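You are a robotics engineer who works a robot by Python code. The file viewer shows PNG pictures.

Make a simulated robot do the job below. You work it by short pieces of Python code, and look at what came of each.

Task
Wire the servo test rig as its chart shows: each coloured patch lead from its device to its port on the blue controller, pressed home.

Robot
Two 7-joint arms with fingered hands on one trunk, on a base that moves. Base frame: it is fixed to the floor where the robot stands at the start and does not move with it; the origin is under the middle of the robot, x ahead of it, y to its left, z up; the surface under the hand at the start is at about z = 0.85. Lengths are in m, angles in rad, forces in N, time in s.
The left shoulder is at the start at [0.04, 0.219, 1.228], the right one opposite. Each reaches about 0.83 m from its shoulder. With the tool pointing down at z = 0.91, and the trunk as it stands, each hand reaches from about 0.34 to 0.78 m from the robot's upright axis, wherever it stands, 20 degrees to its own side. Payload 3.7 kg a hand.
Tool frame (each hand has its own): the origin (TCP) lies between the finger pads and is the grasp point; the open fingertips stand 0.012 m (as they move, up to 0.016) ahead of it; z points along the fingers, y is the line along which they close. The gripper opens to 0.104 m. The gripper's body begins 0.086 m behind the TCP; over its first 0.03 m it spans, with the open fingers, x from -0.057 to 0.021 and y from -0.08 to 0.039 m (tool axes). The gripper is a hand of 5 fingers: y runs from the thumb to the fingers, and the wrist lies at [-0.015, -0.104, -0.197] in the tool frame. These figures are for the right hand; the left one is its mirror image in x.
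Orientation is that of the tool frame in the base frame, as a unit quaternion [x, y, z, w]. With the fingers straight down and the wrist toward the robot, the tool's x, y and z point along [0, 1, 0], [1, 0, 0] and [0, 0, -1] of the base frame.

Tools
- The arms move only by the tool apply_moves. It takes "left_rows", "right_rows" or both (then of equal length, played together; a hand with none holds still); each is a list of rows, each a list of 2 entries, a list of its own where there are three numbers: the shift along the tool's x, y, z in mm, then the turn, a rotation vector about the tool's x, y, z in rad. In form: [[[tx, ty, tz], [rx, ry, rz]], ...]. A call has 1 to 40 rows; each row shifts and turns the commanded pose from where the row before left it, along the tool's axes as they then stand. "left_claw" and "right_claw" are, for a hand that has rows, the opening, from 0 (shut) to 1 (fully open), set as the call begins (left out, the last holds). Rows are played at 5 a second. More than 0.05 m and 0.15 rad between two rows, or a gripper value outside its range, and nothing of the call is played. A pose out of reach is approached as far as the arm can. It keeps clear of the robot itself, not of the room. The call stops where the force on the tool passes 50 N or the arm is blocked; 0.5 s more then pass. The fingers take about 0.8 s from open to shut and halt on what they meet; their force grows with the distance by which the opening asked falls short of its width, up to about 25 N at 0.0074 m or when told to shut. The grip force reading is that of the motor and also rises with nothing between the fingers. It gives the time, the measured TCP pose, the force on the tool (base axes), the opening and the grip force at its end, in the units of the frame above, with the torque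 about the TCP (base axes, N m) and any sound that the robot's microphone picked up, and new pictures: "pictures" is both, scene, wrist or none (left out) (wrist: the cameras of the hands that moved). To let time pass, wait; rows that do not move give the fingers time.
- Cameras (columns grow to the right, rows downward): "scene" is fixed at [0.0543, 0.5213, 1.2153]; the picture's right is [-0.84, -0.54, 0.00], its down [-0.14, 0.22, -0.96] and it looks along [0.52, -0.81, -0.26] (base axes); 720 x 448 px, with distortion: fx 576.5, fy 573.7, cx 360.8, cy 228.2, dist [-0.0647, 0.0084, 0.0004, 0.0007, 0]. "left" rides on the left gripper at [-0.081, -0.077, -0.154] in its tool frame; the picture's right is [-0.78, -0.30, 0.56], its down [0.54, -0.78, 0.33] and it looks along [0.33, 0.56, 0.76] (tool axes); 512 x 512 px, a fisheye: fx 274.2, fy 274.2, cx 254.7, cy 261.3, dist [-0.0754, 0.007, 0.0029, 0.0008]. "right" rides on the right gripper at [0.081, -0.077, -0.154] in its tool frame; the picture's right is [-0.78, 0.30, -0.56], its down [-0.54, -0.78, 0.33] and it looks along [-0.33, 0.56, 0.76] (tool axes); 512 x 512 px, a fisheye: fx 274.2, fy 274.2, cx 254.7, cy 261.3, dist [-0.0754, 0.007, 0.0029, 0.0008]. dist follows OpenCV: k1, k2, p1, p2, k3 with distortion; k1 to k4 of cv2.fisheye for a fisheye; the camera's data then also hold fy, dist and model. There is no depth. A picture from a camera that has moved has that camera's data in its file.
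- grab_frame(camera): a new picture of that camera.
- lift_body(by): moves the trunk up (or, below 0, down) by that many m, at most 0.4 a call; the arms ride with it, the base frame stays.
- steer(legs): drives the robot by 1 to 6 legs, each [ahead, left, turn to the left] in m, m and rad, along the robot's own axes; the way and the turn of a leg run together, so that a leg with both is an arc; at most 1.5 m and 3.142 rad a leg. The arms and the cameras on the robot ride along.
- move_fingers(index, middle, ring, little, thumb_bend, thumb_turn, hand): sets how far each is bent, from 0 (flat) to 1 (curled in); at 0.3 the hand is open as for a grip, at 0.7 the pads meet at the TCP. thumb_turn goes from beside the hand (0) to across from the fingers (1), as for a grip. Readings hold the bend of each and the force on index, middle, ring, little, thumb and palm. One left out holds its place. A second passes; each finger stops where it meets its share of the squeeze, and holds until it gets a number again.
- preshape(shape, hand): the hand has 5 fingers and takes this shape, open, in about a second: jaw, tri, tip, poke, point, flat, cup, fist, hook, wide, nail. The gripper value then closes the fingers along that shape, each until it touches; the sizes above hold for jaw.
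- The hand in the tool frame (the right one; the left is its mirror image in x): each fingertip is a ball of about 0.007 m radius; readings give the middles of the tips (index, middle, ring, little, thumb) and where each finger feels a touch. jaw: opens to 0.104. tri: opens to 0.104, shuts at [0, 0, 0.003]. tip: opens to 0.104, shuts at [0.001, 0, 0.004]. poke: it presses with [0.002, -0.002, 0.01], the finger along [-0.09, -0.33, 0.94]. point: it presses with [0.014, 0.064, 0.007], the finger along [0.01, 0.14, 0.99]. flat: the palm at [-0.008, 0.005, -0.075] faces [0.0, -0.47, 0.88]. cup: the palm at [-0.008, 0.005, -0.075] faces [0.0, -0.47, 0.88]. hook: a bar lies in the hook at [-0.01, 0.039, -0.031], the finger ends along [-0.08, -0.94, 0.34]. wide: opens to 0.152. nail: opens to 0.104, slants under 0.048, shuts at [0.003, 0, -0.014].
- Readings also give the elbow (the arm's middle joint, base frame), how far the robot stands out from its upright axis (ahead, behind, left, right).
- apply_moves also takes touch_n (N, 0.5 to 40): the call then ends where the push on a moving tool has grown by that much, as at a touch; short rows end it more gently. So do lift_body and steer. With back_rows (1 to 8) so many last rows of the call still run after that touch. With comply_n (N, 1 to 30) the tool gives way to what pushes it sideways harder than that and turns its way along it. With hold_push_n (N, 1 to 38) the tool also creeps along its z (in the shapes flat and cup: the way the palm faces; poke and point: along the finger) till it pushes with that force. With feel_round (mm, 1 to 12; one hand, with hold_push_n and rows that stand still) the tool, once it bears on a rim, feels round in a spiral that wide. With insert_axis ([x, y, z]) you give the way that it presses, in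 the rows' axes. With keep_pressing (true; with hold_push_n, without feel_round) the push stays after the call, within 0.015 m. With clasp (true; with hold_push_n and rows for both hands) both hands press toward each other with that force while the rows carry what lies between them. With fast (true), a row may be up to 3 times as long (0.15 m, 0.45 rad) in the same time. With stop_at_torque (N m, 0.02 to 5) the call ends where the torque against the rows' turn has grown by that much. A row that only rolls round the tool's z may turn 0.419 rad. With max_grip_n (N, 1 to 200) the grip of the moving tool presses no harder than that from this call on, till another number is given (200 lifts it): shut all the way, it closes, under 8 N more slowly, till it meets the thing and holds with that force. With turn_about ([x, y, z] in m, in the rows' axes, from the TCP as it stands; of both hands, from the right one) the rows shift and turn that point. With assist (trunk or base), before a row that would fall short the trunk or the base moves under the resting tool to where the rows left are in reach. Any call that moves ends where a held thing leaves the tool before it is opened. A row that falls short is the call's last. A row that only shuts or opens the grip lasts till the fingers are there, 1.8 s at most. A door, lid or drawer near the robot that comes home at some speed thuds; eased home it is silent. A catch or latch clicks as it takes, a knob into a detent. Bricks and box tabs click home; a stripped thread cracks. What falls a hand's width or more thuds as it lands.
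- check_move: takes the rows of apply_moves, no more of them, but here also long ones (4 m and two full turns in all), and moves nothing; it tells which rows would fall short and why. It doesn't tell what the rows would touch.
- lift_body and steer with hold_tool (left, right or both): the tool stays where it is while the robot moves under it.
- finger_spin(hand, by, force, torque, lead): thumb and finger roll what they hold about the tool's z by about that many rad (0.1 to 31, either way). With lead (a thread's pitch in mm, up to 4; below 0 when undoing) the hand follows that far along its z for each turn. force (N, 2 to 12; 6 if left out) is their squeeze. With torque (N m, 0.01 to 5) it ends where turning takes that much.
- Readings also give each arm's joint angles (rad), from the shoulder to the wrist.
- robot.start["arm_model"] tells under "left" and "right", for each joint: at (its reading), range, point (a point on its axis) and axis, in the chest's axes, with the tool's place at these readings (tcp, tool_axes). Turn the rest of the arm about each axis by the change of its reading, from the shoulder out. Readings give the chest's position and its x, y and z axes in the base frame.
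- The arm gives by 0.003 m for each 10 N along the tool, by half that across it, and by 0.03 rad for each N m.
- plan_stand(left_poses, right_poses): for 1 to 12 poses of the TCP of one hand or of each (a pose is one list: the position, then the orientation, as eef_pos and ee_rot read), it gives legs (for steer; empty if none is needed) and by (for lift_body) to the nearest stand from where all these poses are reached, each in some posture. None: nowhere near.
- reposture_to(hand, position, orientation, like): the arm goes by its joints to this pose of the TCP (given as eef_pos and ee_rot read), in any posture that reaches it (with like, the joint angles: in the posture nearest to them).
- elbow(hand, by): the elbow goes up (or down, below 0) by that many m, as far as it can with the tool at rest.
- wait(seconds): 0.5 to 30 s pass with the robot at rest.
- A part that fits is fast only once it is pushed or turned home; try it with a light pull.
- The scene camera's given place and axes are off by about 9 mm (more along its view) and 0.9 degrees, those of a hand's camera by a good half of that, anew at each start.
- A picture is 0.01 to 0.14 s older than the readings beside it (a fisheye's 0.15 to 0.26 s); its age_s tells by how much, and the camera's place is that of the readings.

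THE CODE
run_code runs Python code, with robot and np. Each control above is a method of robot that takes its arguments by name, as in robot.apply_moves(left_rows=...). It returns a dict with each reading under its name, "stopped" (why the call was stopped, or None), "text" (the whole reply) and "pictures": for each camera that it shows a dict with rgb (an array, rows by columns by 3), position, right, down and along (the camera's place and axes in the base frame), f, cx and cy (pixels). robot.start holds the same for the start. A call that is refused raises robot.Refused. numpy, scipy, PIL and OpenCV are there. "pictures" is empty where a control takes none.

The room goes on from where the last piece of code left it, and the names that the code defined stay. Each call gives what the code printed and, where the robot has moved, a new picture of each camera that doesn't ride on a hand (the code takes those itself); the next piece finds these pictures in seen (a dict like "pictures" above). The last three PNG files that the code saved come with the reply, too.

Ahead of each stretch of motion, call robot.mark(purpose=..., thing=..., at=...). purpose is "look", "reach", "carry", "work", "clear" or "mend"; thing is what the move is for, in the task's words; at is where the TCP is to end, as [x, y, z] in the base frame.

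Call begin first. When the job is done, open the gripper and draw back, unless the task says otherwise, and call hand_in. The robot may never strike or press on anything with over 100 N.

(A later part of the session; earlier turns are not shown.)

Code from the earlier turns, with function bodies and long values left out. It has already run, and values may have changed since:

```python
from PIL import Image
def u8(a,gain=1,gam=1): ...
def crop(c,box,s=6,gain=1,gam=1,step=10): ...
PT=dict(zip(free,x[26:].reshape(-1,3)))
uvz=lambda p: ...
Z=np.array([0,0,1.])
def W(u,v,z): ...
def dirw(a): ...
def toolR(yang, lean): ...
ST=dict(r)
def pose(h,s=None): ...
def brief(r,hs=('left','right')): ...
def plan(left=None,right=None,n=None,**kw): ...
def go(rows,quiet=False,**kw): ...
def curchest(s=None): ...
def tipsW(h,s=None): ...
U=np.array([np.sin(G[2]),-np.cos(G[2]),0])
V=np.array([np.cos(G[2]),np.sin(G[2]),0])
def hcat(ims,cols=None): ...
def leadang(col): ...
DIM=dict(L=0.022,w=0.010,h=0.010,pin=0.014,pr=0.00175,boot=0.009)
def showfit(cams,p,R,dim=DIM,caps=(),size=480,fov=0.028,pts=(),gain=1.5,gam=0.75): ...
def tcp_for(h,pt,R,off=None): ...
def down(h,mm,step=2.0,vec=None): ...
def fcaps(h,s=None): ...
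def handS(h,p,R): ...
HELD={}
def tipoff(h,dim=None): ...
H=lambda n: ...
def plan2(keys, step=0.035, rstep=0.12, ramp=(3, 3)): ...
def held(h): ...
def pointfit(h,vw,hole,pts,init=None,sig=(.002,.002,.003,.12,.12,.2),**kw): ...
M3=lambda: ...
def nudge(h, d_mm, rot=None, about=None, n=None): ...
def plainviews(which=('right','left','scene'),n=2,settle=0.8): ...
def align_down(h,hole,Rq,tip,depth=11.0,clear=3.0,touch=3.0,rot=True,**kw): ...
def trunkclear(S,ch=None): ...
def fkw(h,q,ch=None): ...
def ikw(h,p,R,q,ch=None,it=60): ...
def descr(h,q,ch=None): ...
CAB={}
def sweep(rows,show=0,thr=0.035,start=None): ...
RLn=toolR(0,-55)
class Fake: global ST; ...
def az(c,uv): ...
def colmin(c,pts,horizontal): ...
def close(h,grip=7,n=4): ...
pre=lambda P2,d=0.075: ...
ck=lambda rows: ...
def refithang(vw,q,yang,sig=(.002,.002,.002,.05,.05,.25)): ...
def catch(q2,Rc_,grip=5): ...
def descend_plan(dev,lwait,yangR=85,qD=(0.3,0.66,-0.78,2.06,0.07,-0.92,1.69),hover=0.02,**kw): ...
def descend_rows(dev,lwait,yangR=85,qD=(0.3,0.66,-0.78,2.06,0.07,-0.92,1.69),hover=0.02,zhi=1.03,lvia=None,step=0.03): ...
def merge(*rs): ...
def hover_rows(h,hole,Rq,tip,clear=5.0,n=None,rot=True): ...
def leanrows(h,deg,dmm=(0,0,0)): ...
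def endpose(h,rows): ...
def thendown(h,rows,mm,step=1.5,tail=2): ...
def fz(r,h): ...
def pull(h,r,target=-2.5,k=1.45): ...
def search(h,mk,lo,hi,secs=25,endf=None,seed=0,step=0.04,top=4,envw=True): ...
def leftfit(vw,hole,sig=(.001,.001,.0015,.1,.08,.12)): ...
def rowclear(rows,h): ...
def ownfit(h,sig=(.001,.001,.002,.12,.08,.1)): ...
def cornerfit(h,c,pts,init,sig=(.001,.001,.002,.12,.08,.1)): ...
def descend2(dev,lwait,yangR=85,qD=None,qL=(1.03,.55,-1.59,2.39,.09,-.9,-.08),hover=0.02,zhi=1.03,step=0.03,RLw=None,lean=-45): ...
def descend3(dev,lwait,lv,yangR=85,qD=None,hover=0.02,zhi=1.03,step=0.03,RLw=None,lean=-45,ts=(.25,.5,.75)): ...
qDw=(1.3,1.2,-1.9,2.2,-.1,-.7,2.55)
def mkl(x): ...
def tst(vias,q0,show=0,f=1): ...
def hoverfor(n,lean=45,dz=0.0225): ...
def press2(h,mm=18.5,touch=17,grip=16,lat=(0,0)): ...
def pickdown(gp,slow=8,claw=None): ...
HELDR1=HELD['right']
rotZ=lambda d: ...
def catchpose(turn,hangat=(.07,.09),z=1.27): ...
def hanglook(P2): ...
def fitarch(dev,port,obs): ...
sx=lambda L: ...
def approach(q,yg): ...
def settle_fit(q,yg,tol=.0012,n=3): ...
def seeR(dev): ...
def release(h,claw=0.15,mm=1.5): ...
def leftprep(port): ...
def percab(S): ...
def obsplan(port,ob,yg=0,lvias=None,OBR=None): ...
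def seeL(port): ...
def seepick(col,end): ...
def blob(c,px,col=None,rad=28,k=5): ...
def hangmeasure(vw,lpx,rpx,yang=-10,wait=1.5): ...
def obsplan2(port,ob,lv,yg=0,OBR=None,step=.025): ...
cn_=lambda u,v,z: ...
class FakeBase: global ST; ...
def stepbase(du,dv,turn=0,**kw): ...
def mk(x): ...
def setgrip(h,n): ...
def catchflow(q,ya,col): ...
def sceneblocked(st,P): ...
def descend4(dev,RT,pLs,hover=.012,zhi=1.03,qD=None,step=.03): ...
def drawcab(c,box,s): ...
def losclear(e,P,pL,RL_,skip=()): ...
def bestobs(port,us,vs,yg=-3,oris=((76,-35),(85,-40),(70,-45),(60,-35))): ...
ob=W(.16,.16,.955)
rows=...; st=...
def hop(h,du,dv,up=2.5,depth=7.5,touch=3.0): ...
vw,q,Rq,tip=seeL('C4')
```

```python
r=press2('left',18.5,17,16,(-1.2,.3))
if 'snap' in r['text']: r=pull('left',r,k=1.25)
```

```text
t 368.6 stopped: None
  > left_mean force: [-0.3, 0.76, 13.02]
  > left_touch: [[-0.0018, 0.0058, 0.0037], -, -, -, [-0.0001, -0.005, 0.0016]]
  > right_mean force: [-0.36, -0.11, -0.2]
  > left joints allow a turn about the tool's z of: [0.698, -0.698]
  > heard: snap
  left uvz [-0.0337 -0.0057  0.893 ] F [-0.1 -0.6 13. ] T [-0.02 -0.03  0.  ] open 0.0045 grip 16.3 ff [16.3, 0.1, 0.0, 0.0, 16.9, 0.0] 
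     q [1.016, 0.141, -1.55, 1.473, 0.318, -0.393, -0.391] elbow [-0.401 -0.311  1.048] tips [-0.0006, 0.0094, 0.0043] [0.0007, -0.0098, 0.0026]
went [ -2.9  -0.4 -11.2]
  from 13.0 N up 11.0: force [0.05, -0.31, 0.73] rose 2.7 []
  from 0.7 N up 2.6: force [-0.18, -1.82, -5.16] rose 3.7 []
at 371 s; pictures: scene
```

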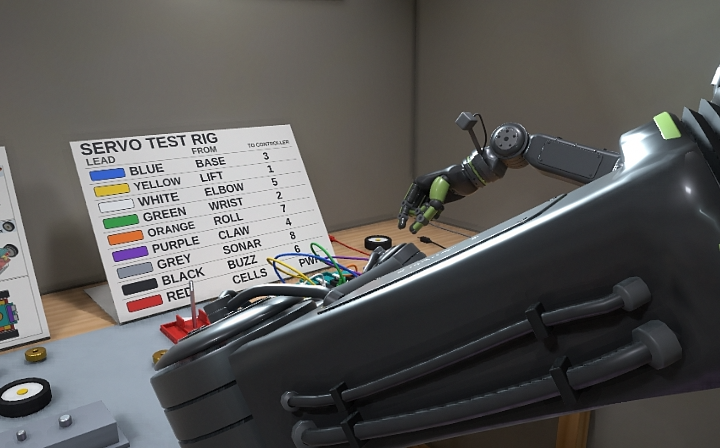

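```python
robot.mark(purpose='clear',thing='purple plug in controller port 4',at=[float(x) for x in W(.02,-.14,1.05)])
r=release('left',0.12,3.5); brief(r,['left'])
CAB['green']=np.array([W(*a) for a in[(-.032,.108,.89),(-.032,.108,.911),(-.045,.105,.94),(-.075,.1,.965),(-.1,.085,.995),(-.11,.05,1.0),(-.105,.02,.975),(-.098,.004,.94),(-.096,0,.911),(-.096,0,.89)]]); CAB['green']=np.vstack([np.linspace(a,b,4) for a,b in zip(CAB['green'][:-1],CAB['green'][1:])])
CAB['purple']=CAB['green']+U*.0642
def pickpose(n,lean=45,skew=0,dz=0.002):
    base=leadang(n[:-1])+(-90 if n[-1]=='A' else 90); R=toolR(base+skew,lean); p=PT[n].copy(); p[2]=0.855+dz
    return tcp_for('right',p+dirw(base+90)*.0015,R,np.array([0,-.0005,.004])),R
c0=uvz(curchest()[0]); print(c0,ST['robot x, y, heading'],ST['trunk travel left (down, up)'])
def wd(h,p,R):
    c,Rc_=curchest(); sh=fkw(h,np.array(ST[h+'_joint angles']))[2][1]; return np.linalg.norm(p+R@np.array([-.015 if h=='right' else .015,-.104,-.197])-sh)
for cv in(-.378,-.36,-.345):
    with FakeBase(0,cv-c0[1]):
        print('chest v',cv,'grey',[round(wd('right',*pickpose('greyA',l_,s)),3) for l_,s in((45,0),(45,10),(43,15),(45,20))],'red',[round(wd('right',*pickpose('redB',l_,s)),3) for l_,s in((45,0),(48,-10),(50,-15),(50,-20))])
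        for port,yg in(('C8',-5),('C8',-15),('C6',-3),('C9',-5),('C9',-15)):
            R_=toolR(yg,-55); p_=H(port)-Z*.015-R_@tipoff('left'); q_,ok=ikw('left',p_,R_,(.9,-.1,-1.7,1.8,-.1,-1,0)); S=handS('left',p_,R_)
            print('   ',port,yg,ok,descr('left',q_),'hand-trunk %.3f'%trunkclear(S))
```

```text
t 372.5 stopped: None
  > left joints allow a turn about the tool's z of: [0.698, -0.873]
  left uvz [-0.0325 -0.0056  0.8947] F [ 0.4  1.  -0.2] T [ 0.03  0.04 -0.01] open 0.0109 grip 0.1 ff [0.1, 0.0, 0.0, 0.0, 0.2, 0.1] 
     q [1.03, 0.147, -1.555, 1.485, 0.335, -0.408, -0.389] elbow [-0.399 -0.313  1.05 ] tips [-0.0017, 0.014, 0.0042] [-0.0025, -0.0138, 0.0027]
[-0.0762 -0.5387  1.2135] [-0.0654, 0.0959, -0.011] [-0.451, 0.02]
chest v -0.378 grey [np.float64(0.653), np.float64(0.629), np.float64(0.611), np.float64(0.603)] red [np.float64(0.663), np.float64(0.638), np.float64(0.626), np.float64(0.619)]
    C8 -5 True [ 0.93 -0.13 -1.75  1.72  0.   -0.91 -0.05] elbow [-0.31 -0.15  1.02] margin 0.28 clear (0.124, 'table') trunk 0.06 hand-trunk 0.053
    C8 -15 True [ 1.03 -0.07 -1.78  1.73  0.13 -0.7  -0.13] elbow [-0.33 -0.13  1.05] margin 0.33 clear (0.121, 'ctrl') trunk 0.09 hand-trunk 0.080
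    C6 -3 True [ 0.94  0.06 -1.74  1.9  -0.02 -0.92 -0.04] elbow [-0.37 -0.16  1.02] margin 0.46 clear (0.128, 'table') trunk 0.07 hand-trunk 0.066
    C9 -5 True [ 0.91 -0.23 -1.75  1.62  0.   -0.91 -0.05] elbow [-0.28 -0.15  1.02] margin 0.18 clear (0.124, 'table') trunk 0.05 hand-trunk 0.048
    C9 -15 True [ 1.01 -0.17 -1.79  1.63  0.14 -0.7  -0.13] elbow [-0.3  -0.13  1.05] margin 0.23 clear (0.121, 'ctrl') trunk 0.08 hand-trunk 0.072
chest v -0.36 grey [np.float64(0.638), np.float64(0.613), np.float64(0.595), np.float64(0.588)] red [np.float64(0.647), np.float64(0.621), np.float64(0.61), np.float64(0.602)]
    C8 -5 True [ 0.9  -0.12 -1.76  1.77 -0.03 -0.96 -0.05] elbow [-0.31 -0.14  1.02] margin 0.28 clear (0.113, 'table') trunk 0.04 hand-trunk 0.036
    C8 -15 True [ 1.   -0.07 -1.79  1.78  0.1  -0.75 -0.12] elbow [-0.33 -0.12  1.04] margin 0.34 clear (0.121, 'ctrl') trunk 0.07 hand-trunk 0.063
    C6 -3 True [ 0.92  0.07 -1.76  1.94 -0.06 -0.97 -0.03] elbow [-0.37 -0.15  1.02] margin 0.47 clear (0.117, 'table') trunk 0.06 hand-trunk 0.048
    C9 -5 True [ 0.89 -0.22 -1.77  1.67 -0.03 -0.95 -0.04] elbow [-0.28 -0.14  1.02] margin 0.18 clear (0.113, 'table') trunk 0.04 hand-trunk 0.030
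    C9 -15 True [ 0.99 -0.17 -1.79  1.69  0.1  -0.76 -0.12] elbow [-0.3  -0.12  1.04] margin 0.24 clear (0.12, 'ctrl') trunk 0.06 hand-trunk 0.055
chest v -0.345 grey [np.float64(0.625), np.float64(0.6), np.float64(0.582), np.float64(0.575)] red [np.float64(0.633), np.float64(0.608), np.float64(0.596), np.float64(0.589)]
    C8 -5 True [ 0.88 -0.12 -1.78  1.81 -0.06 -1.   -0.04] elbow [-0.31 -0.12  1.01] margin 0.28 clear (0.104, 'table') trunk 0.03 hand-trunk 0.022
    C8 -15 True [ 0.98 -0.06 -1.8   1.82  0.07 -0.79 -0.11] elbow [-0.33 -0.11  1.03] margin 0.34 clear (0.117, 'ctrl') trunk 0.06 hand-trunk 0.049
    C6 -3 True [ 0.9   0.07 -1.77  1.98 -0.08 -1.01 -0.03] elbow [-0.37 -0.13  1.01] margin 0.47 clear (0.108, 'table') trunk 0.04 hand-trunk 0.034
    C9 -5 True [ 0.86 -0.22 -1.78  1.71 -0.05 -0.99 -0.04] elbow [-0.28 -0.12  1.01] margin 0.18 clear (0.105, 'table') trunk 0.02 hand-trunk 0.015
    C9 -15 True [ 0.96 -0.16 -1.8   1.73  0.07 -0.8  -0.11] elbow [-0.3  -0.11  1.03] margin 0.24 clear (0.115, 'ctrl') trunk 0.05 hand-trunk 0.040
at 372 s; pictures: scene
```

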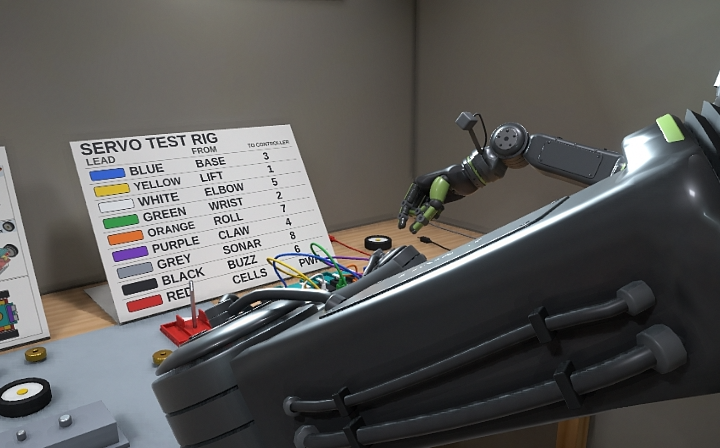

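```python
p_,R_=pose('left')
vl=[(p_-V*0.009+Z*0.005,R_),(p_-V*0.04+Z*0.02,R_),(W(-.01,-.095,.98),RLn),(W(.02,-.15,1.05),RLn)]
pgy,Rgy=pickpose('greyA',44,15,.0225); print(uvz(pgy))
DVf=-.35-c0[1]
for pre_ in ((W(.33,-.02,.98),toolR(35,5)),(W(.36,-.04,.97),toolR(25,25)),(W(.33,0,.98),toolR(50,0))):
    rows=plan(left=vl,right=[pre_],step=0.03); st=sweep(rows); print(ck(rows))
    with Fake(st):
      with FakeBase(0,DVf):
        rows1=plan(right=[(pgy+Z*.03-U*.012,Rgy),(pgy,Rgy)],step=.025); st1=sweep(rows1,show=3)
        with Fake(st1): st2=sweep(down('right',24,4))
print(rowclear(rows,'left'))
```

```text
[0.4565 0.1546 0.8804]
  rows 12 near: [(0.004, 'l:lead', 'purple', 'index', 0), (0.009, 'l:ctrl', 'thumb', 0)]
  end left [ 1.13  0.   -1.41  2.1   0.36 -1.25 -0.21] elbow [-0.36 -0.28  1.08] min margin 0.40
  end right [ 0.32  1.41 -0.32  1.91  0.78 -1.72  1.54] elbow [ 0.41 -0.32  1.16] min margin 0.28
  sep [0.26 0.29 0.31 0.34]
every row is in reach
   0 True sep 0.349 [ 0.34  1.39 -0.33  1.89  0.77 -1.75  1.51]
   3 True sep 0.388 [ 0.58  1.25 -0.5   1.62  0.65 -1.98  1.31]
   6 True sep 0.438 [ 1.13  1.14 -1.3   1.11  0.77 -1.97  1.26]
   9 True sep 0.479 [ 1.08  1.   -1.34  0.78  0.74 -1.84  1.18]
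   10 True sep 0.482 [ 1.08  0.99 -1.34  0.75  0.74 -1.82  1.18]
  rows 11 near: [(0.021, 'r:table', 'index', 10), (0.031, 'r:wall', 'index', 10)]
  end right [ 1.08  0.99 -1.34  0.75  0.74 -1.82  1.18] elbow [ 0.32 -0.02  1.13] min margin 0.03
  rows 6 near: [(-0.003, 'r:table', 'index', 5), (0.031, 'r:wall', 'index', 0)]
  end right [ 1.04  0.93 -1.34  0.66  0.75 -1.76  1.18] elbow [ 0.31 -0.01  1.11] min margin 0.20
  rows 15 near: [(0.003, 'l:lead', 'purple', 'index', 0), (0.008, 'l:ctrl', 'thumb', 0)]
  end left [ 1.13  0.   -1.41  2.1   0.37 -1.25 -0.21] elbow [-0.36 -0.28  1.08] min margin 0.40
  end right [ 1.06  1.32 -1.14  1.67  0.82 -1.98  1.48] elbow [ 0.39 -0.27  1.17] min margin 0.03
  sep [0.26 0.29 0.31 0.33 0.36]
every row is in reach
   0 True sep 0.372 [ 1.07  1.31 -1.16  1.64  0.82 -1.98  1.47]
   3 True sep 0.421 [ 1.17  1.2  -1.33  1.27  0.81 -1.98  1.33]
   6 True sep 0.472 [ 1.12  1.02 -1.39  0.81  0.77 -1.86  1.19]
   8 True sep 0.482 [ 1.1   0.99 -1.39  0.75  0.78 -1.81  1.19]
  rows 9 near: [(0.021, 'r:table', 'index', 8), (0.031, 'r:wall', 'index', 8)]
  end right [ 1.1   0.99 -1.39  0.75  0.78 -1.81  1.19] elbow [ 0.32 -0.02  1.13] min margin 0.03
  rows 6 near: [(-0.003, 'r:table', 'index', 5), (0.031, 'r:wall', 'index', 0)]
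  end right [ 1.06  0.94 -1.39  0.66  0.78 -1.75  1.19] elbow [ 0.31 -0.01  1.12] min margin 0.21
  rows 11 near: [(0.004, 'l:lead', 'purple', 'index', 0), (0.009, 'l:ctrl', 'thumb', 0)]
  end left [ 1.13  0.   -1.41  2.1   0.36 -1.25 -0.21] elbow [-0.36 -0.28  1.08] min margin 0.40
  end right [ 0.02  1.7  -0.24  1.91  0.95 -1.21  1.51] elbow [ 0.42 -0.33  1.25] min margin 0.60
  sep [0.26 0.3  0.32 0.35]
every row is in reach
   0 True sep 0.355 [-0.    1.67 -0.2   1.9   0.95 -1.26  1.49]
   3 True sep 0.380 [ 0.34  1.31 -0.25  1.74  0.71 -1.78  1.22]
   6 True sep 0.412 [ 0.82  1.22 -0.8   1.43  0.67 -1.98  1.22]
   9 True sep 0.459 [ 1.11  1.04 -1.3   0.9   0.72 -1.93  1.19]
   12 True sep 0.482 [ 1.06  0.99 -1.31  0.75  0.72 -1.82  1.17]
  rows 13 near: [(0.021, 'r:table', 'index', 12), (0.031, 'r:wall', 'index', 12)]
  end right [ 1.06  0.99 -1.31  0.75  0.72 -1.82  1.17] elbow [ 0.32 -0.02  1.12] min margin 0.03
  rows 6 near: [(-0.003, 'r:table', 'index', 5), (0.031, 'r:wall', 'index', 0)]
  end right [ 1.03  0.93 -1.31  0.66  0.72 -1.76  1.17] elbow [ 0.3  -0.01  1.11] min margin 0.19
[(0.004, 'pu', 'ind'), (0.015, 'pu', 'ind'), (0.033, 'pu', 'thu'), (0.054, 'pu', 'thu'), (0.071, 'wh', 'ind'), (0.091, 'wh', 'ind'), (0.114, 'wh', 'thu'), (0.138, 'wh', 'thu'), (0.157, 'wh', 'thu'), (0.169, 'or', 'ind'), (0.175, 'or', 'ind')]
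at 372 s; pictures: scene
```

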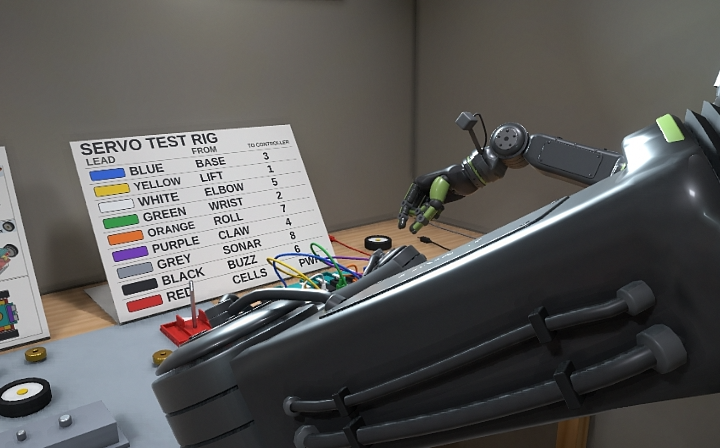

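```python
import inspect
robot.mark(purpose='clear',thing='purple lead at port 4',at=[float(x) for x in W(.02,-.15,1.05)])
p_,R_=pose('left'); vl=[(p_-V*.009+Z*.005,R_),(p_-V*.04+Z*.02,R_),(W(-.01,-.095,.98),RLn),(W(.02,-.15,1.05),RLn)]
rows=plan(left=vl,right=[(W(.33,-.02,.98),toolR(35,5))],step=.03)
st=sweep(rows); c_=ck(rows); print(c_)
if c_.startswith('every'):
    r=go(rows,right_claw=0.22)
    vw=plainviews()
    crop(vw['scene'],(250,215,510,385),6,gain=1.3,step=20).save('c.png')
    hcat([Image.fromarray(u8(vw[k]['rgb'])) for k in('right','left')]).save('b.png')
```

```text
rows 12 near: [(0.004, 'l:lead', 'purple', 'index', 0), (0.009, 'l:ctrl', 'thumb', 0)]
  end left [ 1.13  0.   -1.41  2.1   0.36 -1.25 -0.21] elbow [-0.36 -0.28  1.08] min margin 0.40
  end right [ 0.32  1.41 -0.32  1.91  0.78 -1.72  1.54] elbow [ 0.41 -0.32  1.16] min margin 0.28
  sep [0.26 0.29 0.31 0.34]
every row is in reach
t 375.5 stopped: None
  > left joints allow a turn about the tool's z of: [1.745, -1.222]
  > right joints allow a turn about the tool's z of: [0.349, -1.047]
  left uvz [ 0.0199 -0.1509  1.0504] F [-0.2 -0.9  0. ] T [-0.01 -0.    0.01] open 0.0108 grip 0.2 ff [0.1, 0.0, 0.0, 0.1, 0.1, 0.0] 
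     q [1.133, 0.01, -1.401, 2.107, 0.368, -1.255, -0.211] elbow [-0.363 -0.285  1.085] tips [-0.0017, 0.014, 0.0042] [-0.0009, -0.0143, 0.0029]
  right uvz [ 0.3319 -0.0189  0.9814] F [ 0.4  0.4 -1. ] T [-0.04  0.01  0.03] open 0.0207 grip 0.0 ff [0.1, 0.0, 0.1, 0.0, 0.1, 0.0] 
     q [0.319, 1.389, -0.302, 1.915, 0.761, -1.744, 1.525] elbow [ 0.409 -0.319  1.162] tips [0.0, 0.0177, 0.0045] [0.0007, -0.0185, 0.0033]
at 375 s; pictures: scene, c.png, b.png
```

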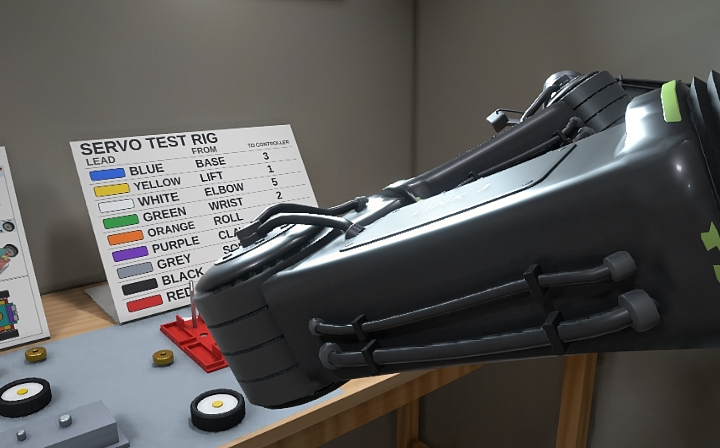

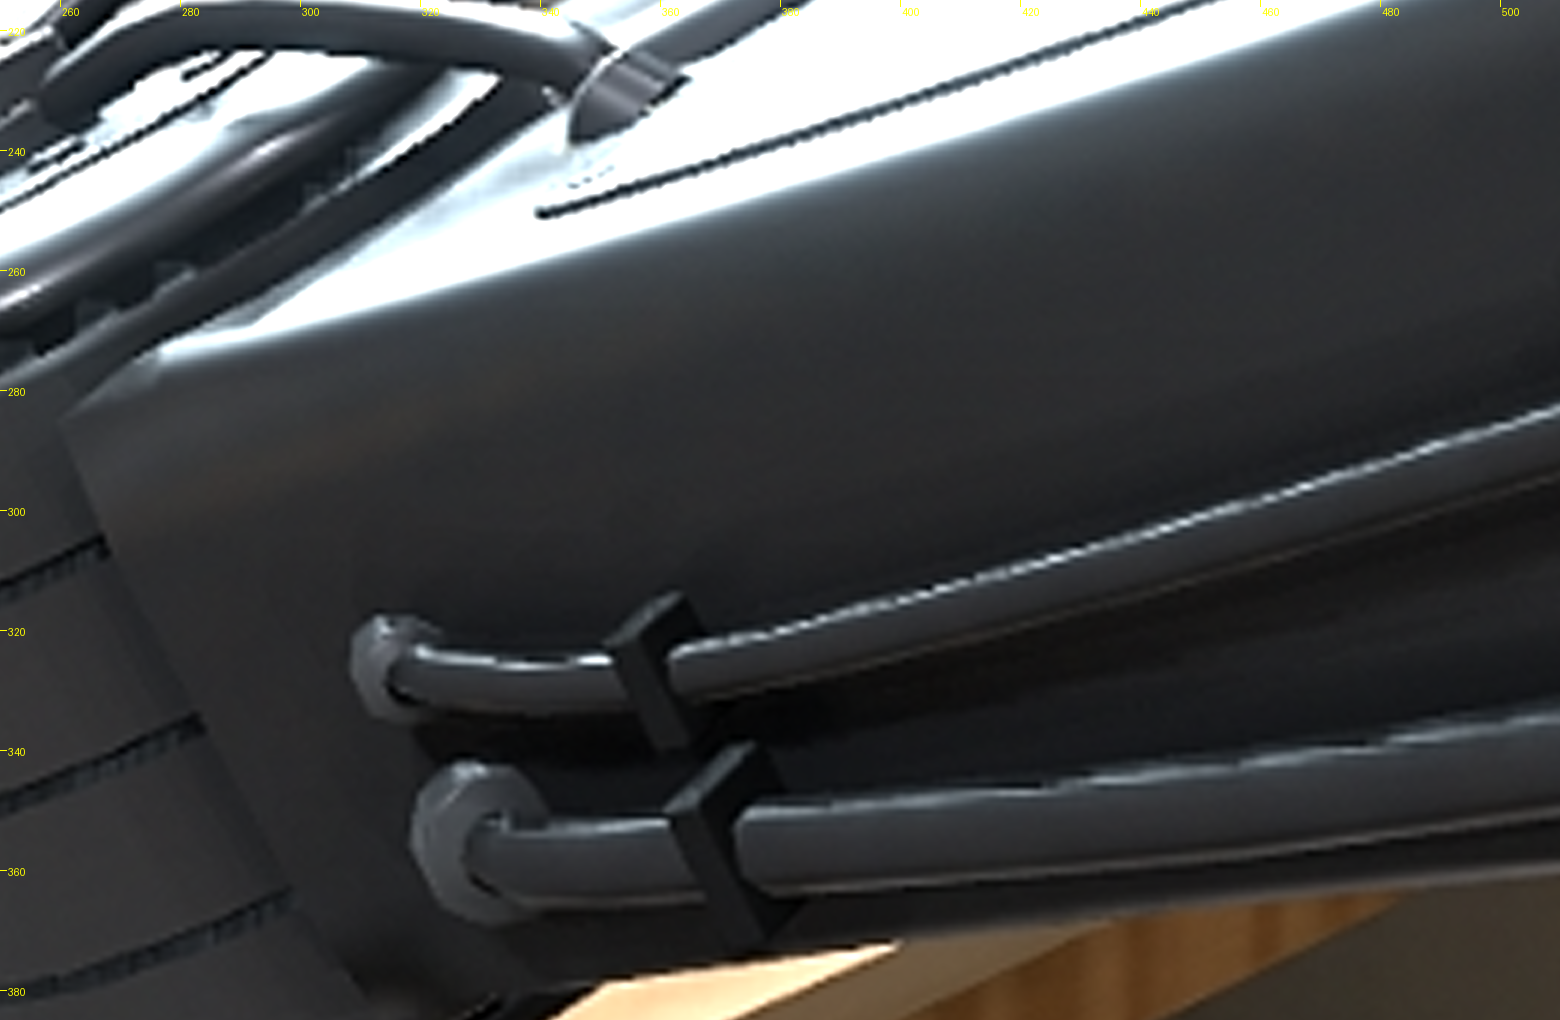

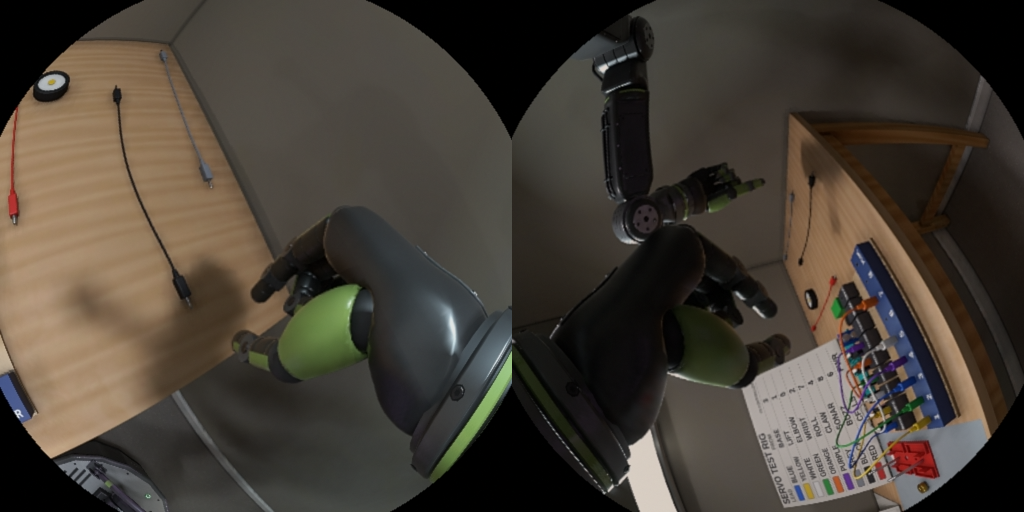

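```python
im=Image.fromarray(u8(np.clip(vw['left']['rgb'].astype(float)*1.6,0,255))).crop((300,230,470,470)).resize((170*6,240*6),Image.BICUBIC).rotate(-110,expand=True,resample=Image.BICUBIC)
im.save('a.png'); print(im.size)
print(uvz(curchest()[0]), ST['robot x, y, heading'])
print([l for l in ST['text'].split('\n') if 'stand' in l])
```

```text
(1704, 1452)
[-0.0756 -0.539   1.213 ] [-0.0654, 0.0959, -0.011]
['stands out: [0.43, 0.306, 0.271, 0.601]']
at 375 s; pictures: a.png
```

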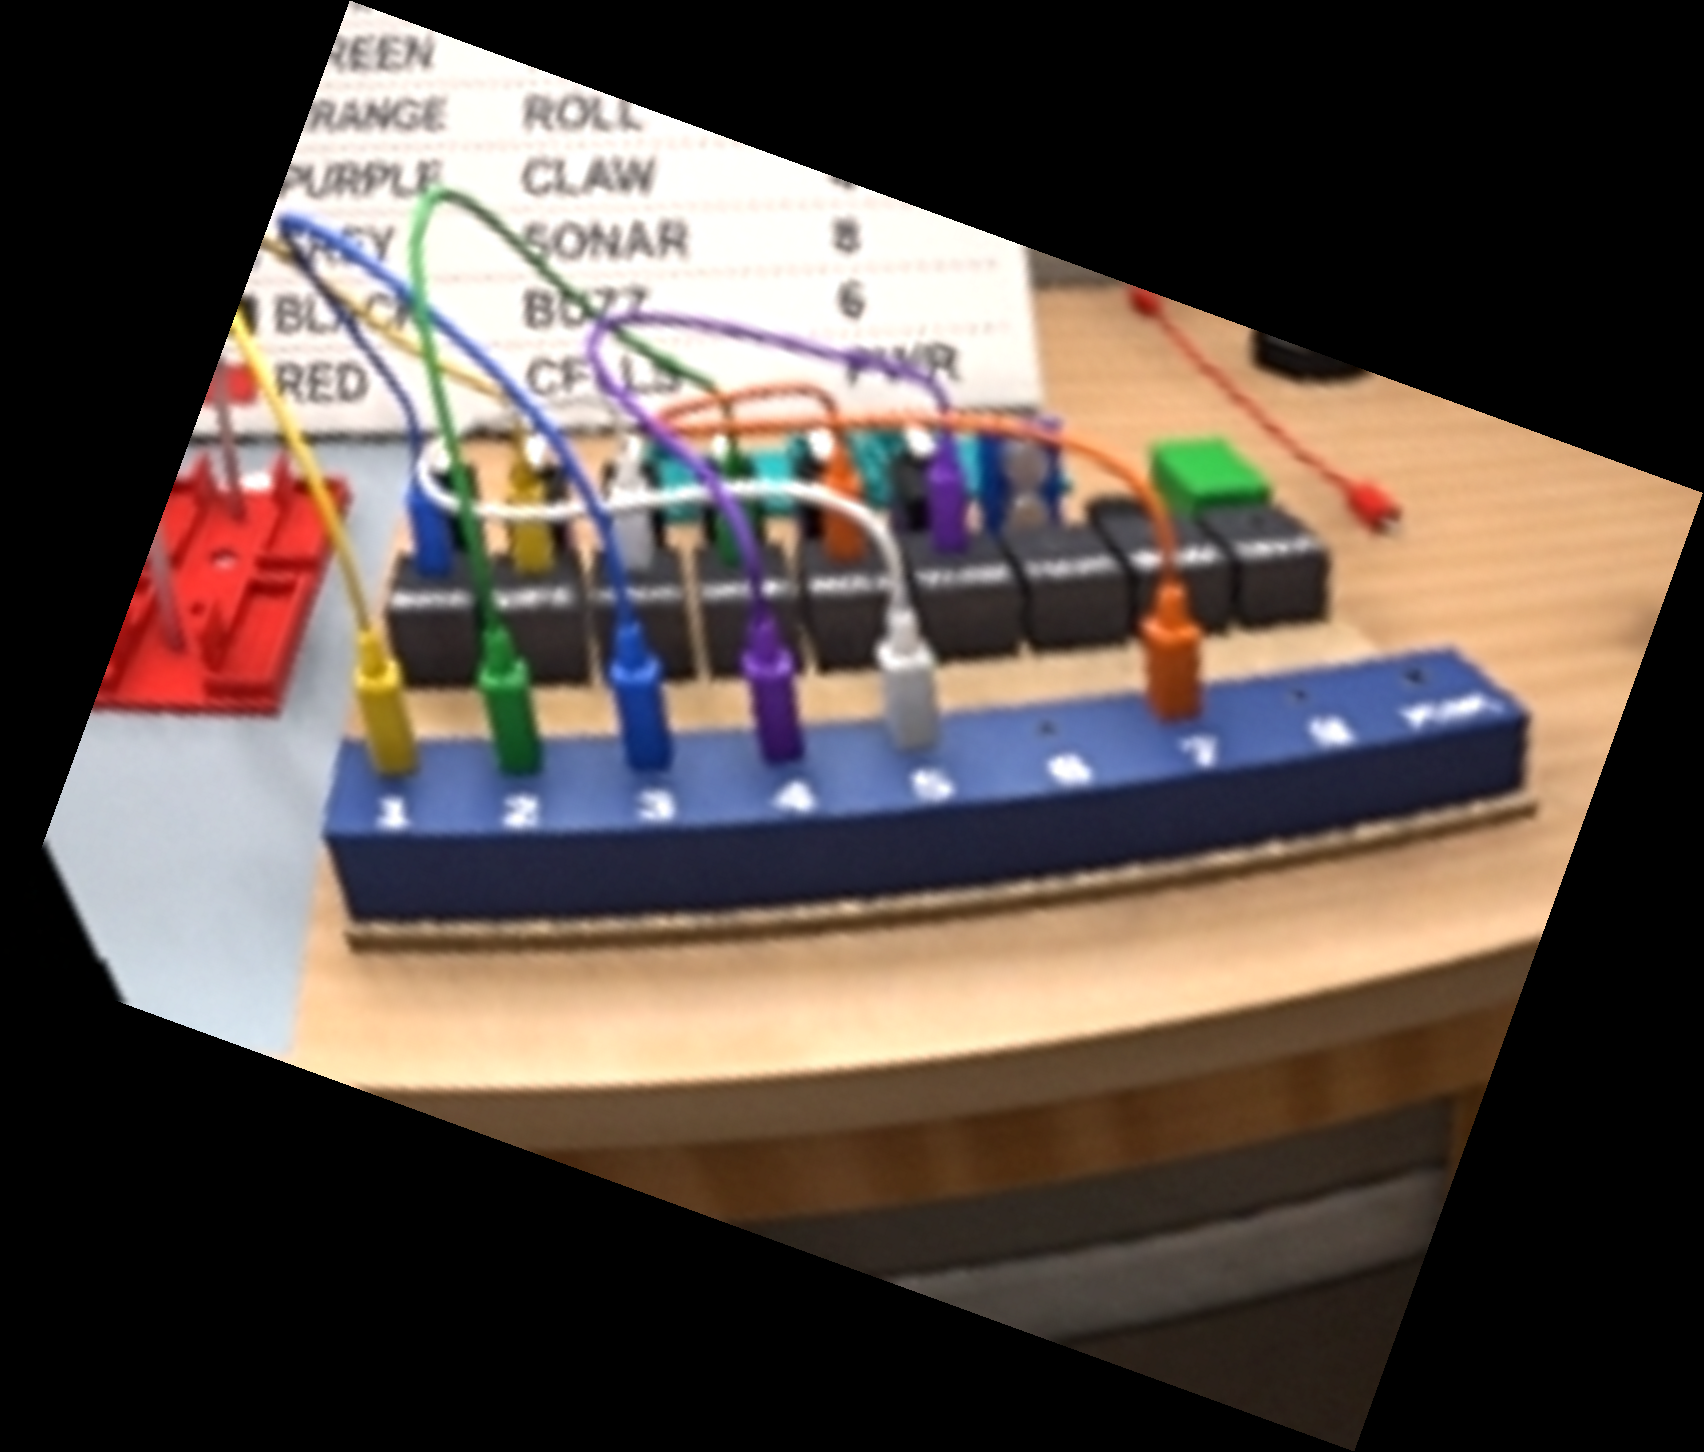

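```python
CD=DIM
pgy,Rgy=pickpose('greyA',44,15,.0225)
robot.mark(purpose='reach',thing='grey lead',at=[float(x) for x in pickpose('greyA',44,15)[0]])
r=stepbase(0,DVf)
rows=plan(right=[(pgy+Z*.03-U*.012,Rgy),(pgy,Rgy)],step=.025); st=sweep(rows); c_=ck(rows); print(c_)
```

```text
t 377.7 stopped: None
  left uvz [0.0197 0.0396 1.0519] F [0.1 0.6 0.5] T [ 0.02 -0.   -0.01] open 0.0108 grip 0.0 ff [0.1, 0.0, 0.0, 0.0, 0.0, 0.0] 
     q [1.133, 0.009, -1.401, 2.107, 0.368, -1.255, -0.211] elbow [-0.364 -0.093  1.084] tips [-0.0017, 0.014, 0.0042] [-0.0009, -0.0143, 0.0029]
  right uvz [0.3318 0.1687 0.9801] F [ 0.3  0.1 -0.3] T [0.01 0.   0.  ] open 0.0207 grip 0.0 ff [0.0, 0.0, 0.0, 0.0, 0.0, 0.1] 
     q [0.318, 1.391, -0.302, 1.915, 0.761, -1.74, 1.522] elbow [ 0.41  -0.134  1.159] tips [0.0, 0.0177, 0.0045] [0.0007, -0.0185, 0.0033]
leg [ 0.181 -0.052  0.   ] now [0.1113, 0.0435, -0.008] chest [-0.076  -0.3497  1.2138]
  rows 11 near: [(0.021, 'r:table', 'index', 10), (0.031, 'r:wall', 'index', 10)]
  end right [ 1.08  0.98 -1.35  0.75  0.75 -1.82  1.18] elbow [ 0.32 -0.02  1.13] min margin 0.03
every row is in reach
at 378 s; pictures: scene
```

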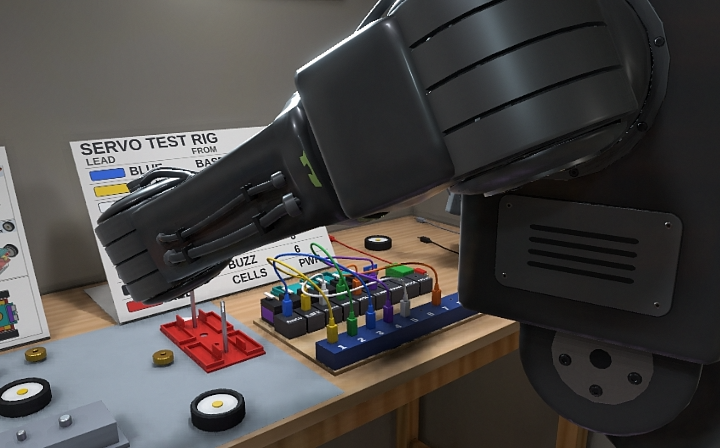

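```python
r=go(rows)
vw,qw,Rw,aw=seepick('grey','A')
```

```text
t 380.4 stopped: None
  > right joints allow a turn about the tool's z of: [0.175, -1.745]
  right uvz [0.4589 0.1549 0.8799] F [ 0.3  0.3 -0.5] T [-0.02  0.02  0.02] open 0.0207 grip 0.0 ff [0.0, 0.0, 0.0, 0.0, 0.0, 0.0] 
     q [0.981, 0.969, -1.115, 0.757, 0.579, -1.857, 1.131] elbow [ 0.314 -0.027  1.113] tips [0.0, 0.0177, 0.0045] [0.0007, -0.0185, 0.0033]
grey moved [ 0.2 -0.2 -0.9] [0.4567 0.1512 0.8554] ang -96.4 score -141 pinch [0.4586 0.1515 0.8754]
at 380 s; pictures: scene, a.png, b.png, c.png
```

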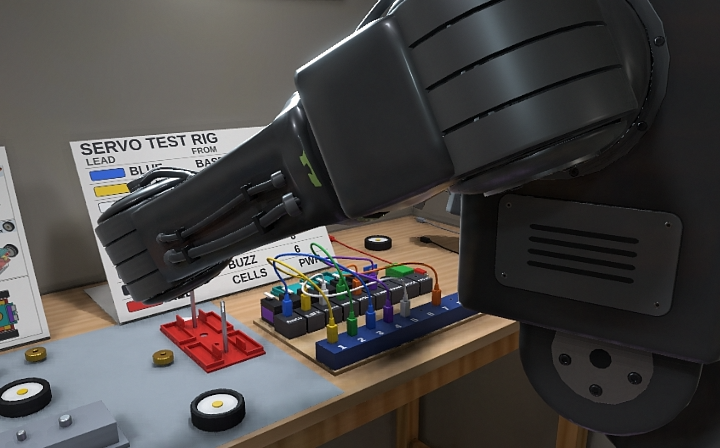

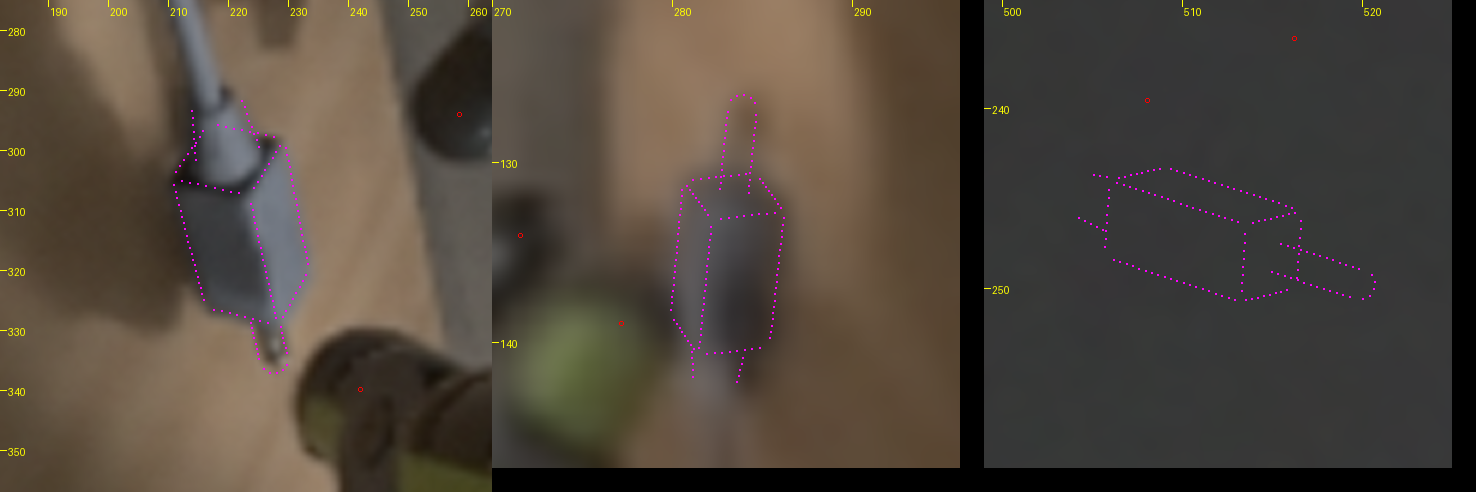

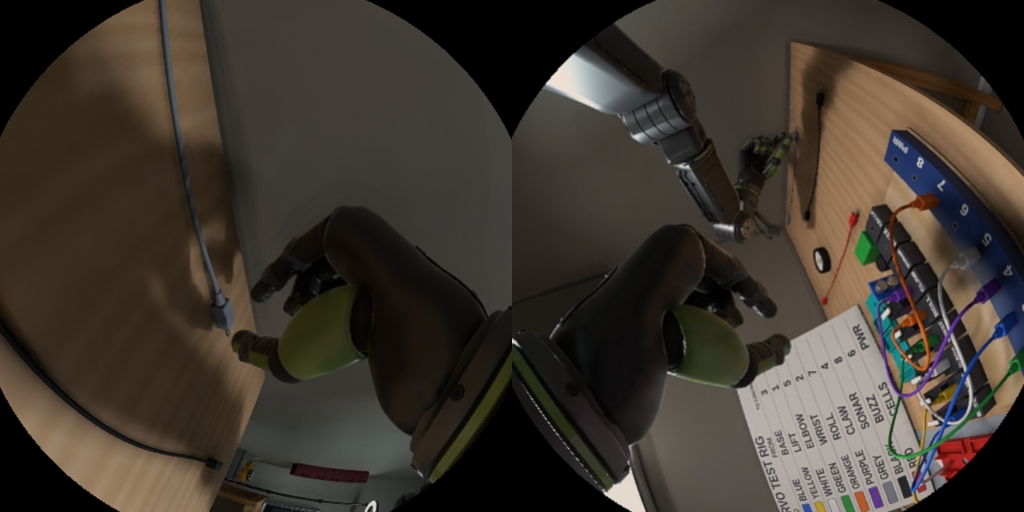

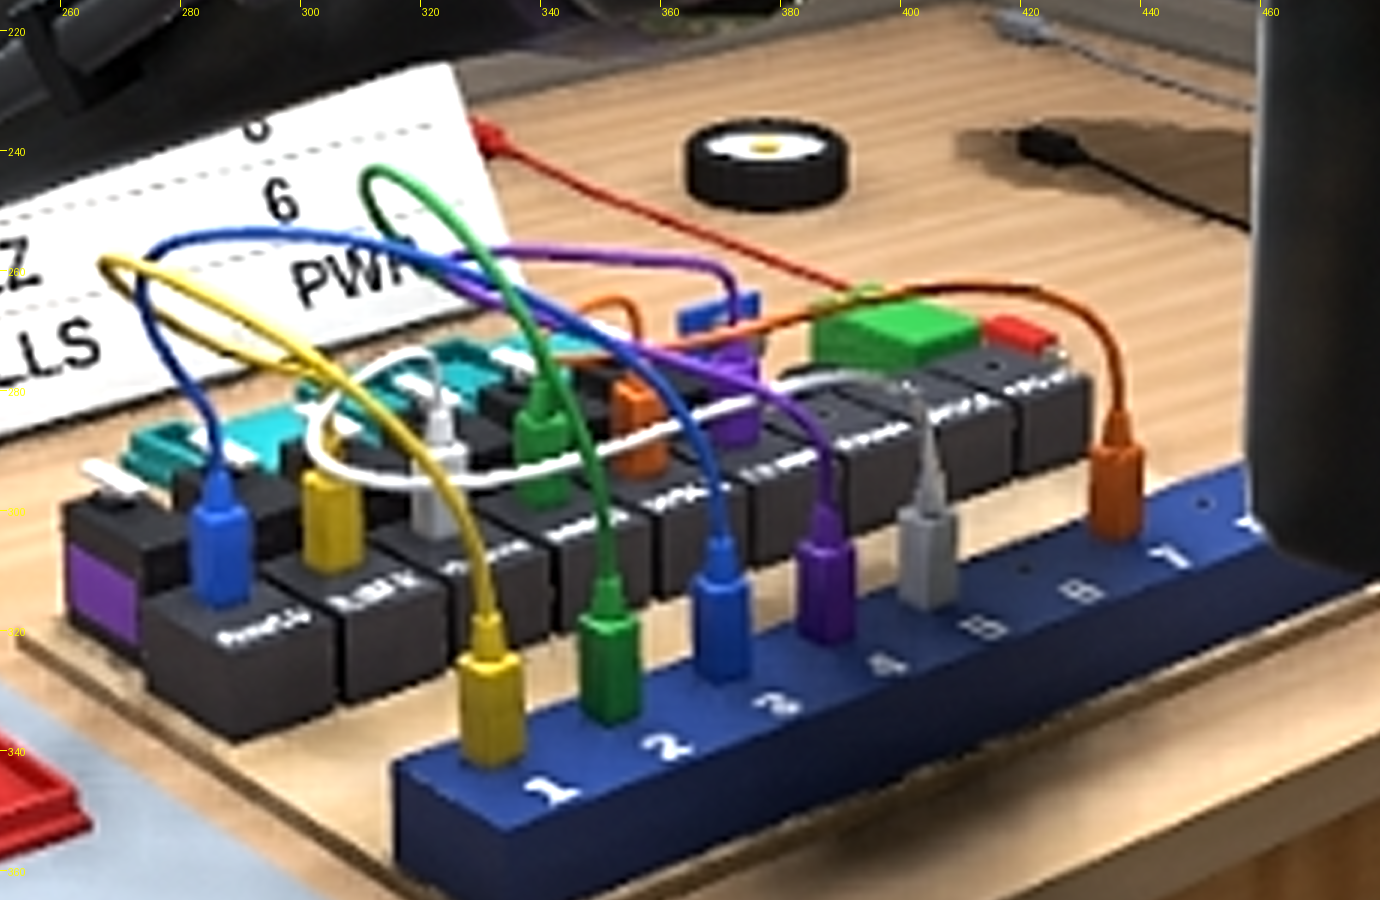

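```python
gp=uvz(qw+dirw(aw+180)*.002)
cur=uvz(tipsW('right')[[0,4]].mean(0)); d=(np.r_[gp[:2],0.857]-cur)*1000; print(gp,d)
rows=nudge('right',(d[0],d[1],d[2]-4)); c_=ck(rows); print(c_); st=sweep(rows)
if c_.startswith('every'):
    r=pickdown(gp)
    r=close('right',20,5); HELD['right']=HELDR1
    c=plainviews(('right',))['right']; c['caps']=fcaps('right')
    hcat(showfit([c],*held('right'),CD,size=700,fov=0.025,gain=1.3,pts=tipsW('right')[[0,4]])).save('c.png')
```

```text
[0.4569 0.1532 0.8554] [ -1.7049   1.6316 -18.3616]
every row is in reach
  rows 5 near: [(-0.003, 'r:table', 'index', 4), (0.029, 'r:wall', 'index', 0)]
  end right [ 0.97  0.91 -1.12  0.65  0.57 -1.79  1.13] elbow [ 0.3  -0.02  1.1 ] min margin 0.17
stopped in row 10 (right hand): the force on the tool changed by as much as was asked; the commanded pose now lies on the row's line, as far along as the tool got ['right_touch: [-, -, -, -, [0.0027, -0.0224, 0.0128]]'] tips [array([0.4743, 0.1591, 0.859 ]), array([0.4385, 0.1538, 0.8591])]
right open 0.0056 ff [9.1, 0.0, 0.1, 0.1, 8.4, 0.1] tips [0.0017, 0.0104, 0.0034] [-0.0006, -0.0103, 0.0033] F [-0.13, -0.2, 0.87] ['right_touch: [[0.0015, 0.0057, 0.0046], -, -, -, [-0.0009, -0.0045, 0.0044]]']
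at 385 s; pictures: scene, c.png
```

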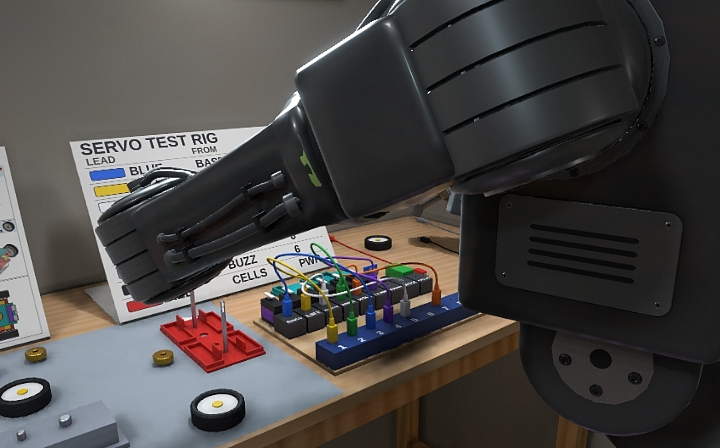

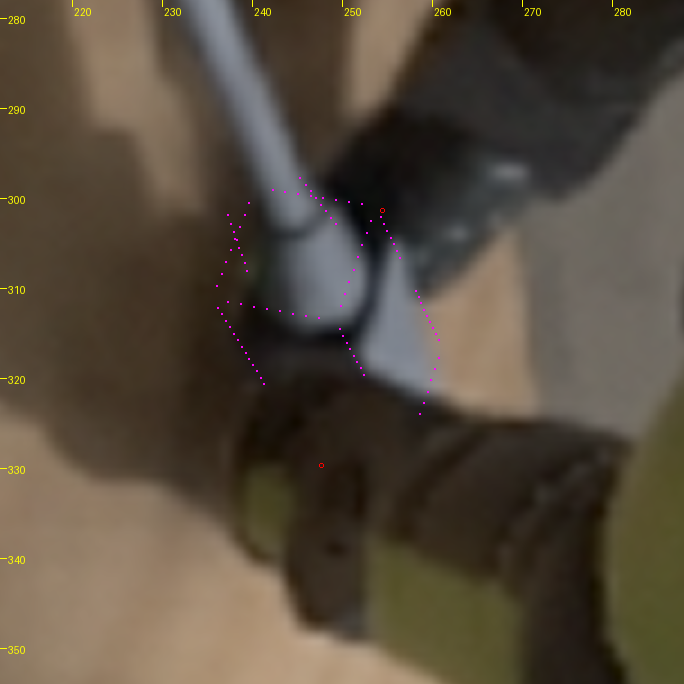

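```python
pc,Rcc,P2=catchpose(38,(.07,.095)); print(uvz(pc),uvz(P2))
p,R=pose('right')
def mk(x): return [(p+Z*.035,R),(W(x[0],x[1],1.03),toolR(x[2],x[3])),(W(x[4],x[5],1.19),toolR(x[6],x[7])),(pc,Rcc)]
qD_=np.array(qDw)
x=search('right',mk,(.41,.16,15,0,.35,.13,60,-10),(.45,.24,55,40,.41,.22,105,20),secs=25)
vr=mk(x); pL=pre(P2); pl_,Rl_=pose('left'); print(uvz(pL),uvz(pl_))
vl=[(pl_+(pL-pl_)*t,RLn) for t in(.1,.4,.7,1)]
rows=plan2(dict(right=vr,left=vl),step=.03,ramp=(3,6)); st=sweep(rows,show=4); print(ck(rows))
```

```text
[0.0966 0.1373 1.27  ] [0.07  0.095 1.032]
  sc -2.07 [ 0.45   0.24  37.793 30.612  0.391  0.212 73.381 20.   ] margin 0.08 rows 25 dq 0.14 [ 1.43  1.6  -0.84  2.    2.07 -0.89 -0.14]
  sc -2.07 [ 0.45   0.24  35.575 27.605  0.403  0.22  73.037 14.312] margin 0.08 rows 25 dq 0.13 [ 1.41  1.6  -0.83  2.    2.08 -0.89 -0.14]
  sc -2.07 [ 0.45   0.24  35.77  30.022  0.377  0.196 70.906 20.   ] margin 0.08 rows 25 dq 0.15 [ 1.44  1.6  -0.85  2.    2.07 -0.89 -0.14]
  sc -2.07 [ 0.449  0.24  35.523 29.491  0.393  0.213 73.133 15.952] margin 0.08 rows 25 dq 0.13 [ 1.43  1.6  -0.84  2.    2.07 -0.89 -0.14]
[0.0442 0.0223 1.0416] [0.02   0.0391 1.052 ]
   0 True sep 0.487 [ 0.98  0.93 -1.11  0.69  0.57 -1.82  1.12] [ 1.13  0.   -1.4   2.1   0.37 -1.25 -0.21]
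   4 True sep 0.466 [ 1.11  1.05 -1.1   0.92  0.53 -1.9   1.01] [ 1.13 -0.02 -1.42  2.09  0.35 -1.27 -0.2 ]
   8 True sep 0.466 [ 1.24  1.21 -1.04  1.23  0.58 -1.75  0.77] [ 1.12 -0.03 -1.43  2.09  0.34 -1.27 -0.19]
   12 True sep 0.439 [ 1.39  1.37 -0.91  1.52  0.77 -1.78  0.47] [ 1.11 -0.05 -1.44  2.09  0.32 -1.28 -0.19]
   16 True sep 0.394 [ 1.47  1.47 -0.78  1.7   1.13 -1.69  0.26] [ 1.11 -0.06 -1.44  2.08  0.31 -1.29 -0.18]
   20 True sep 0.338 [ 1.47  1.58 -0.74  1.82  1.56 -1.43  0.16] [ 1.11 -0.07 -1.45  2.08  0.3  -1.29 -0.17]
   24 True sep 0.284 [ 1.45  1.63 -0.8   1.94  1.92 -1.08 -0.01] [ 1.1  -0.07 -1.45  2.08  0.3  -1.3  -0.17]
   28 True sep 0.262 [ 1.43  1.6  -0.84  2.    2.07 -0.9  -0.13] [ 1.1  -0.07 -1.45  2.08  0.3  -1.3  -0.17]
   29 True sep 0.261 [ 1.43  1.6  -0.85  2.    2.07 -0.89 -0.13] [ 1.1  -0.07 -1.45  2.08  0.3  -1.3  -0.17]
  rows 30 near: [(0.009, 'r:table', 'index', 0), (0.029, 'r:wall', 'arm', 23)]
  end right [ 1.43  1.6  -0.85  2.    2.07 -0.89 -0.13] elbow [ 0.42 -0.16  1.23] min margin 0.08
  end left [ 1.1  -0.07 -1.45  2.08  0.3  -1.3  -0.17] elbow [-0.34 -0.09  1.07] min margin 0.33
  sep [0.49 0.47 0.47 0.46 0.44 0.41 0.37 0.32 0.28 0.26]
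every row is in reach
at 385 s; pictures: scene
```

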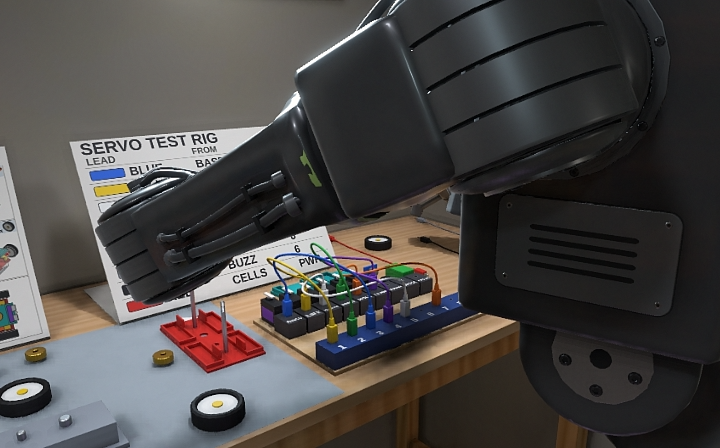

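```python
robot.mark(purpose='carry',thing='grey lead',at=[float(x) for x in pc])
r=go(rows,left_claw=0.3)
vw=hanglook(P2)
```

```text
t 391.2 stopped: None
  > right_touch: [[0.001, 0.0062, 0.0026], -, -, -, [-0.0001, -0.0054, 0.0027]]
  > left joints allow a turn about the tool's z of: [1.396, -1.047]
  > right joints allow a turn about the tool's z of: [3.316, -2.793]
  right uvz [0.0975 0.1388 1.2716] F [ 0.1  0.4 -0.1] T [ 0.    0.   -0.02] open 0.0076 grip 9.0 ff [7.9, 0.1, 0.0, 0.0, 8.2, 0.1] 
     q [1.379, 1.585, -0.782, 1.991, 2.068, -0.899, -0.126] elbow [ 0.424 -0.153  1.226] tips [0.0017, 0.0104, 0.0034] [-0.0003, -0.0103, 0.0024]
  left uvz [0.0438 0.0209 1.039 ] F [-0.1  0.5 -0.5] T [-0.   -0.03  0.02] open 0.0317 grip 0.0 ff [0.1, 0.0, 0.0, 0.0, 0.0, 0.0] 
     q [1.218, -0.059, -1.525, 2.086, 0.321, -1.258, -0.044] elbow [-0.347 -0.081  1.105] tips [0.0006, 0.0227, 0.0043] [-0.0003, -0.0232, 0.0034]
at 393 s; pictures: scene, a.png, b.png
```

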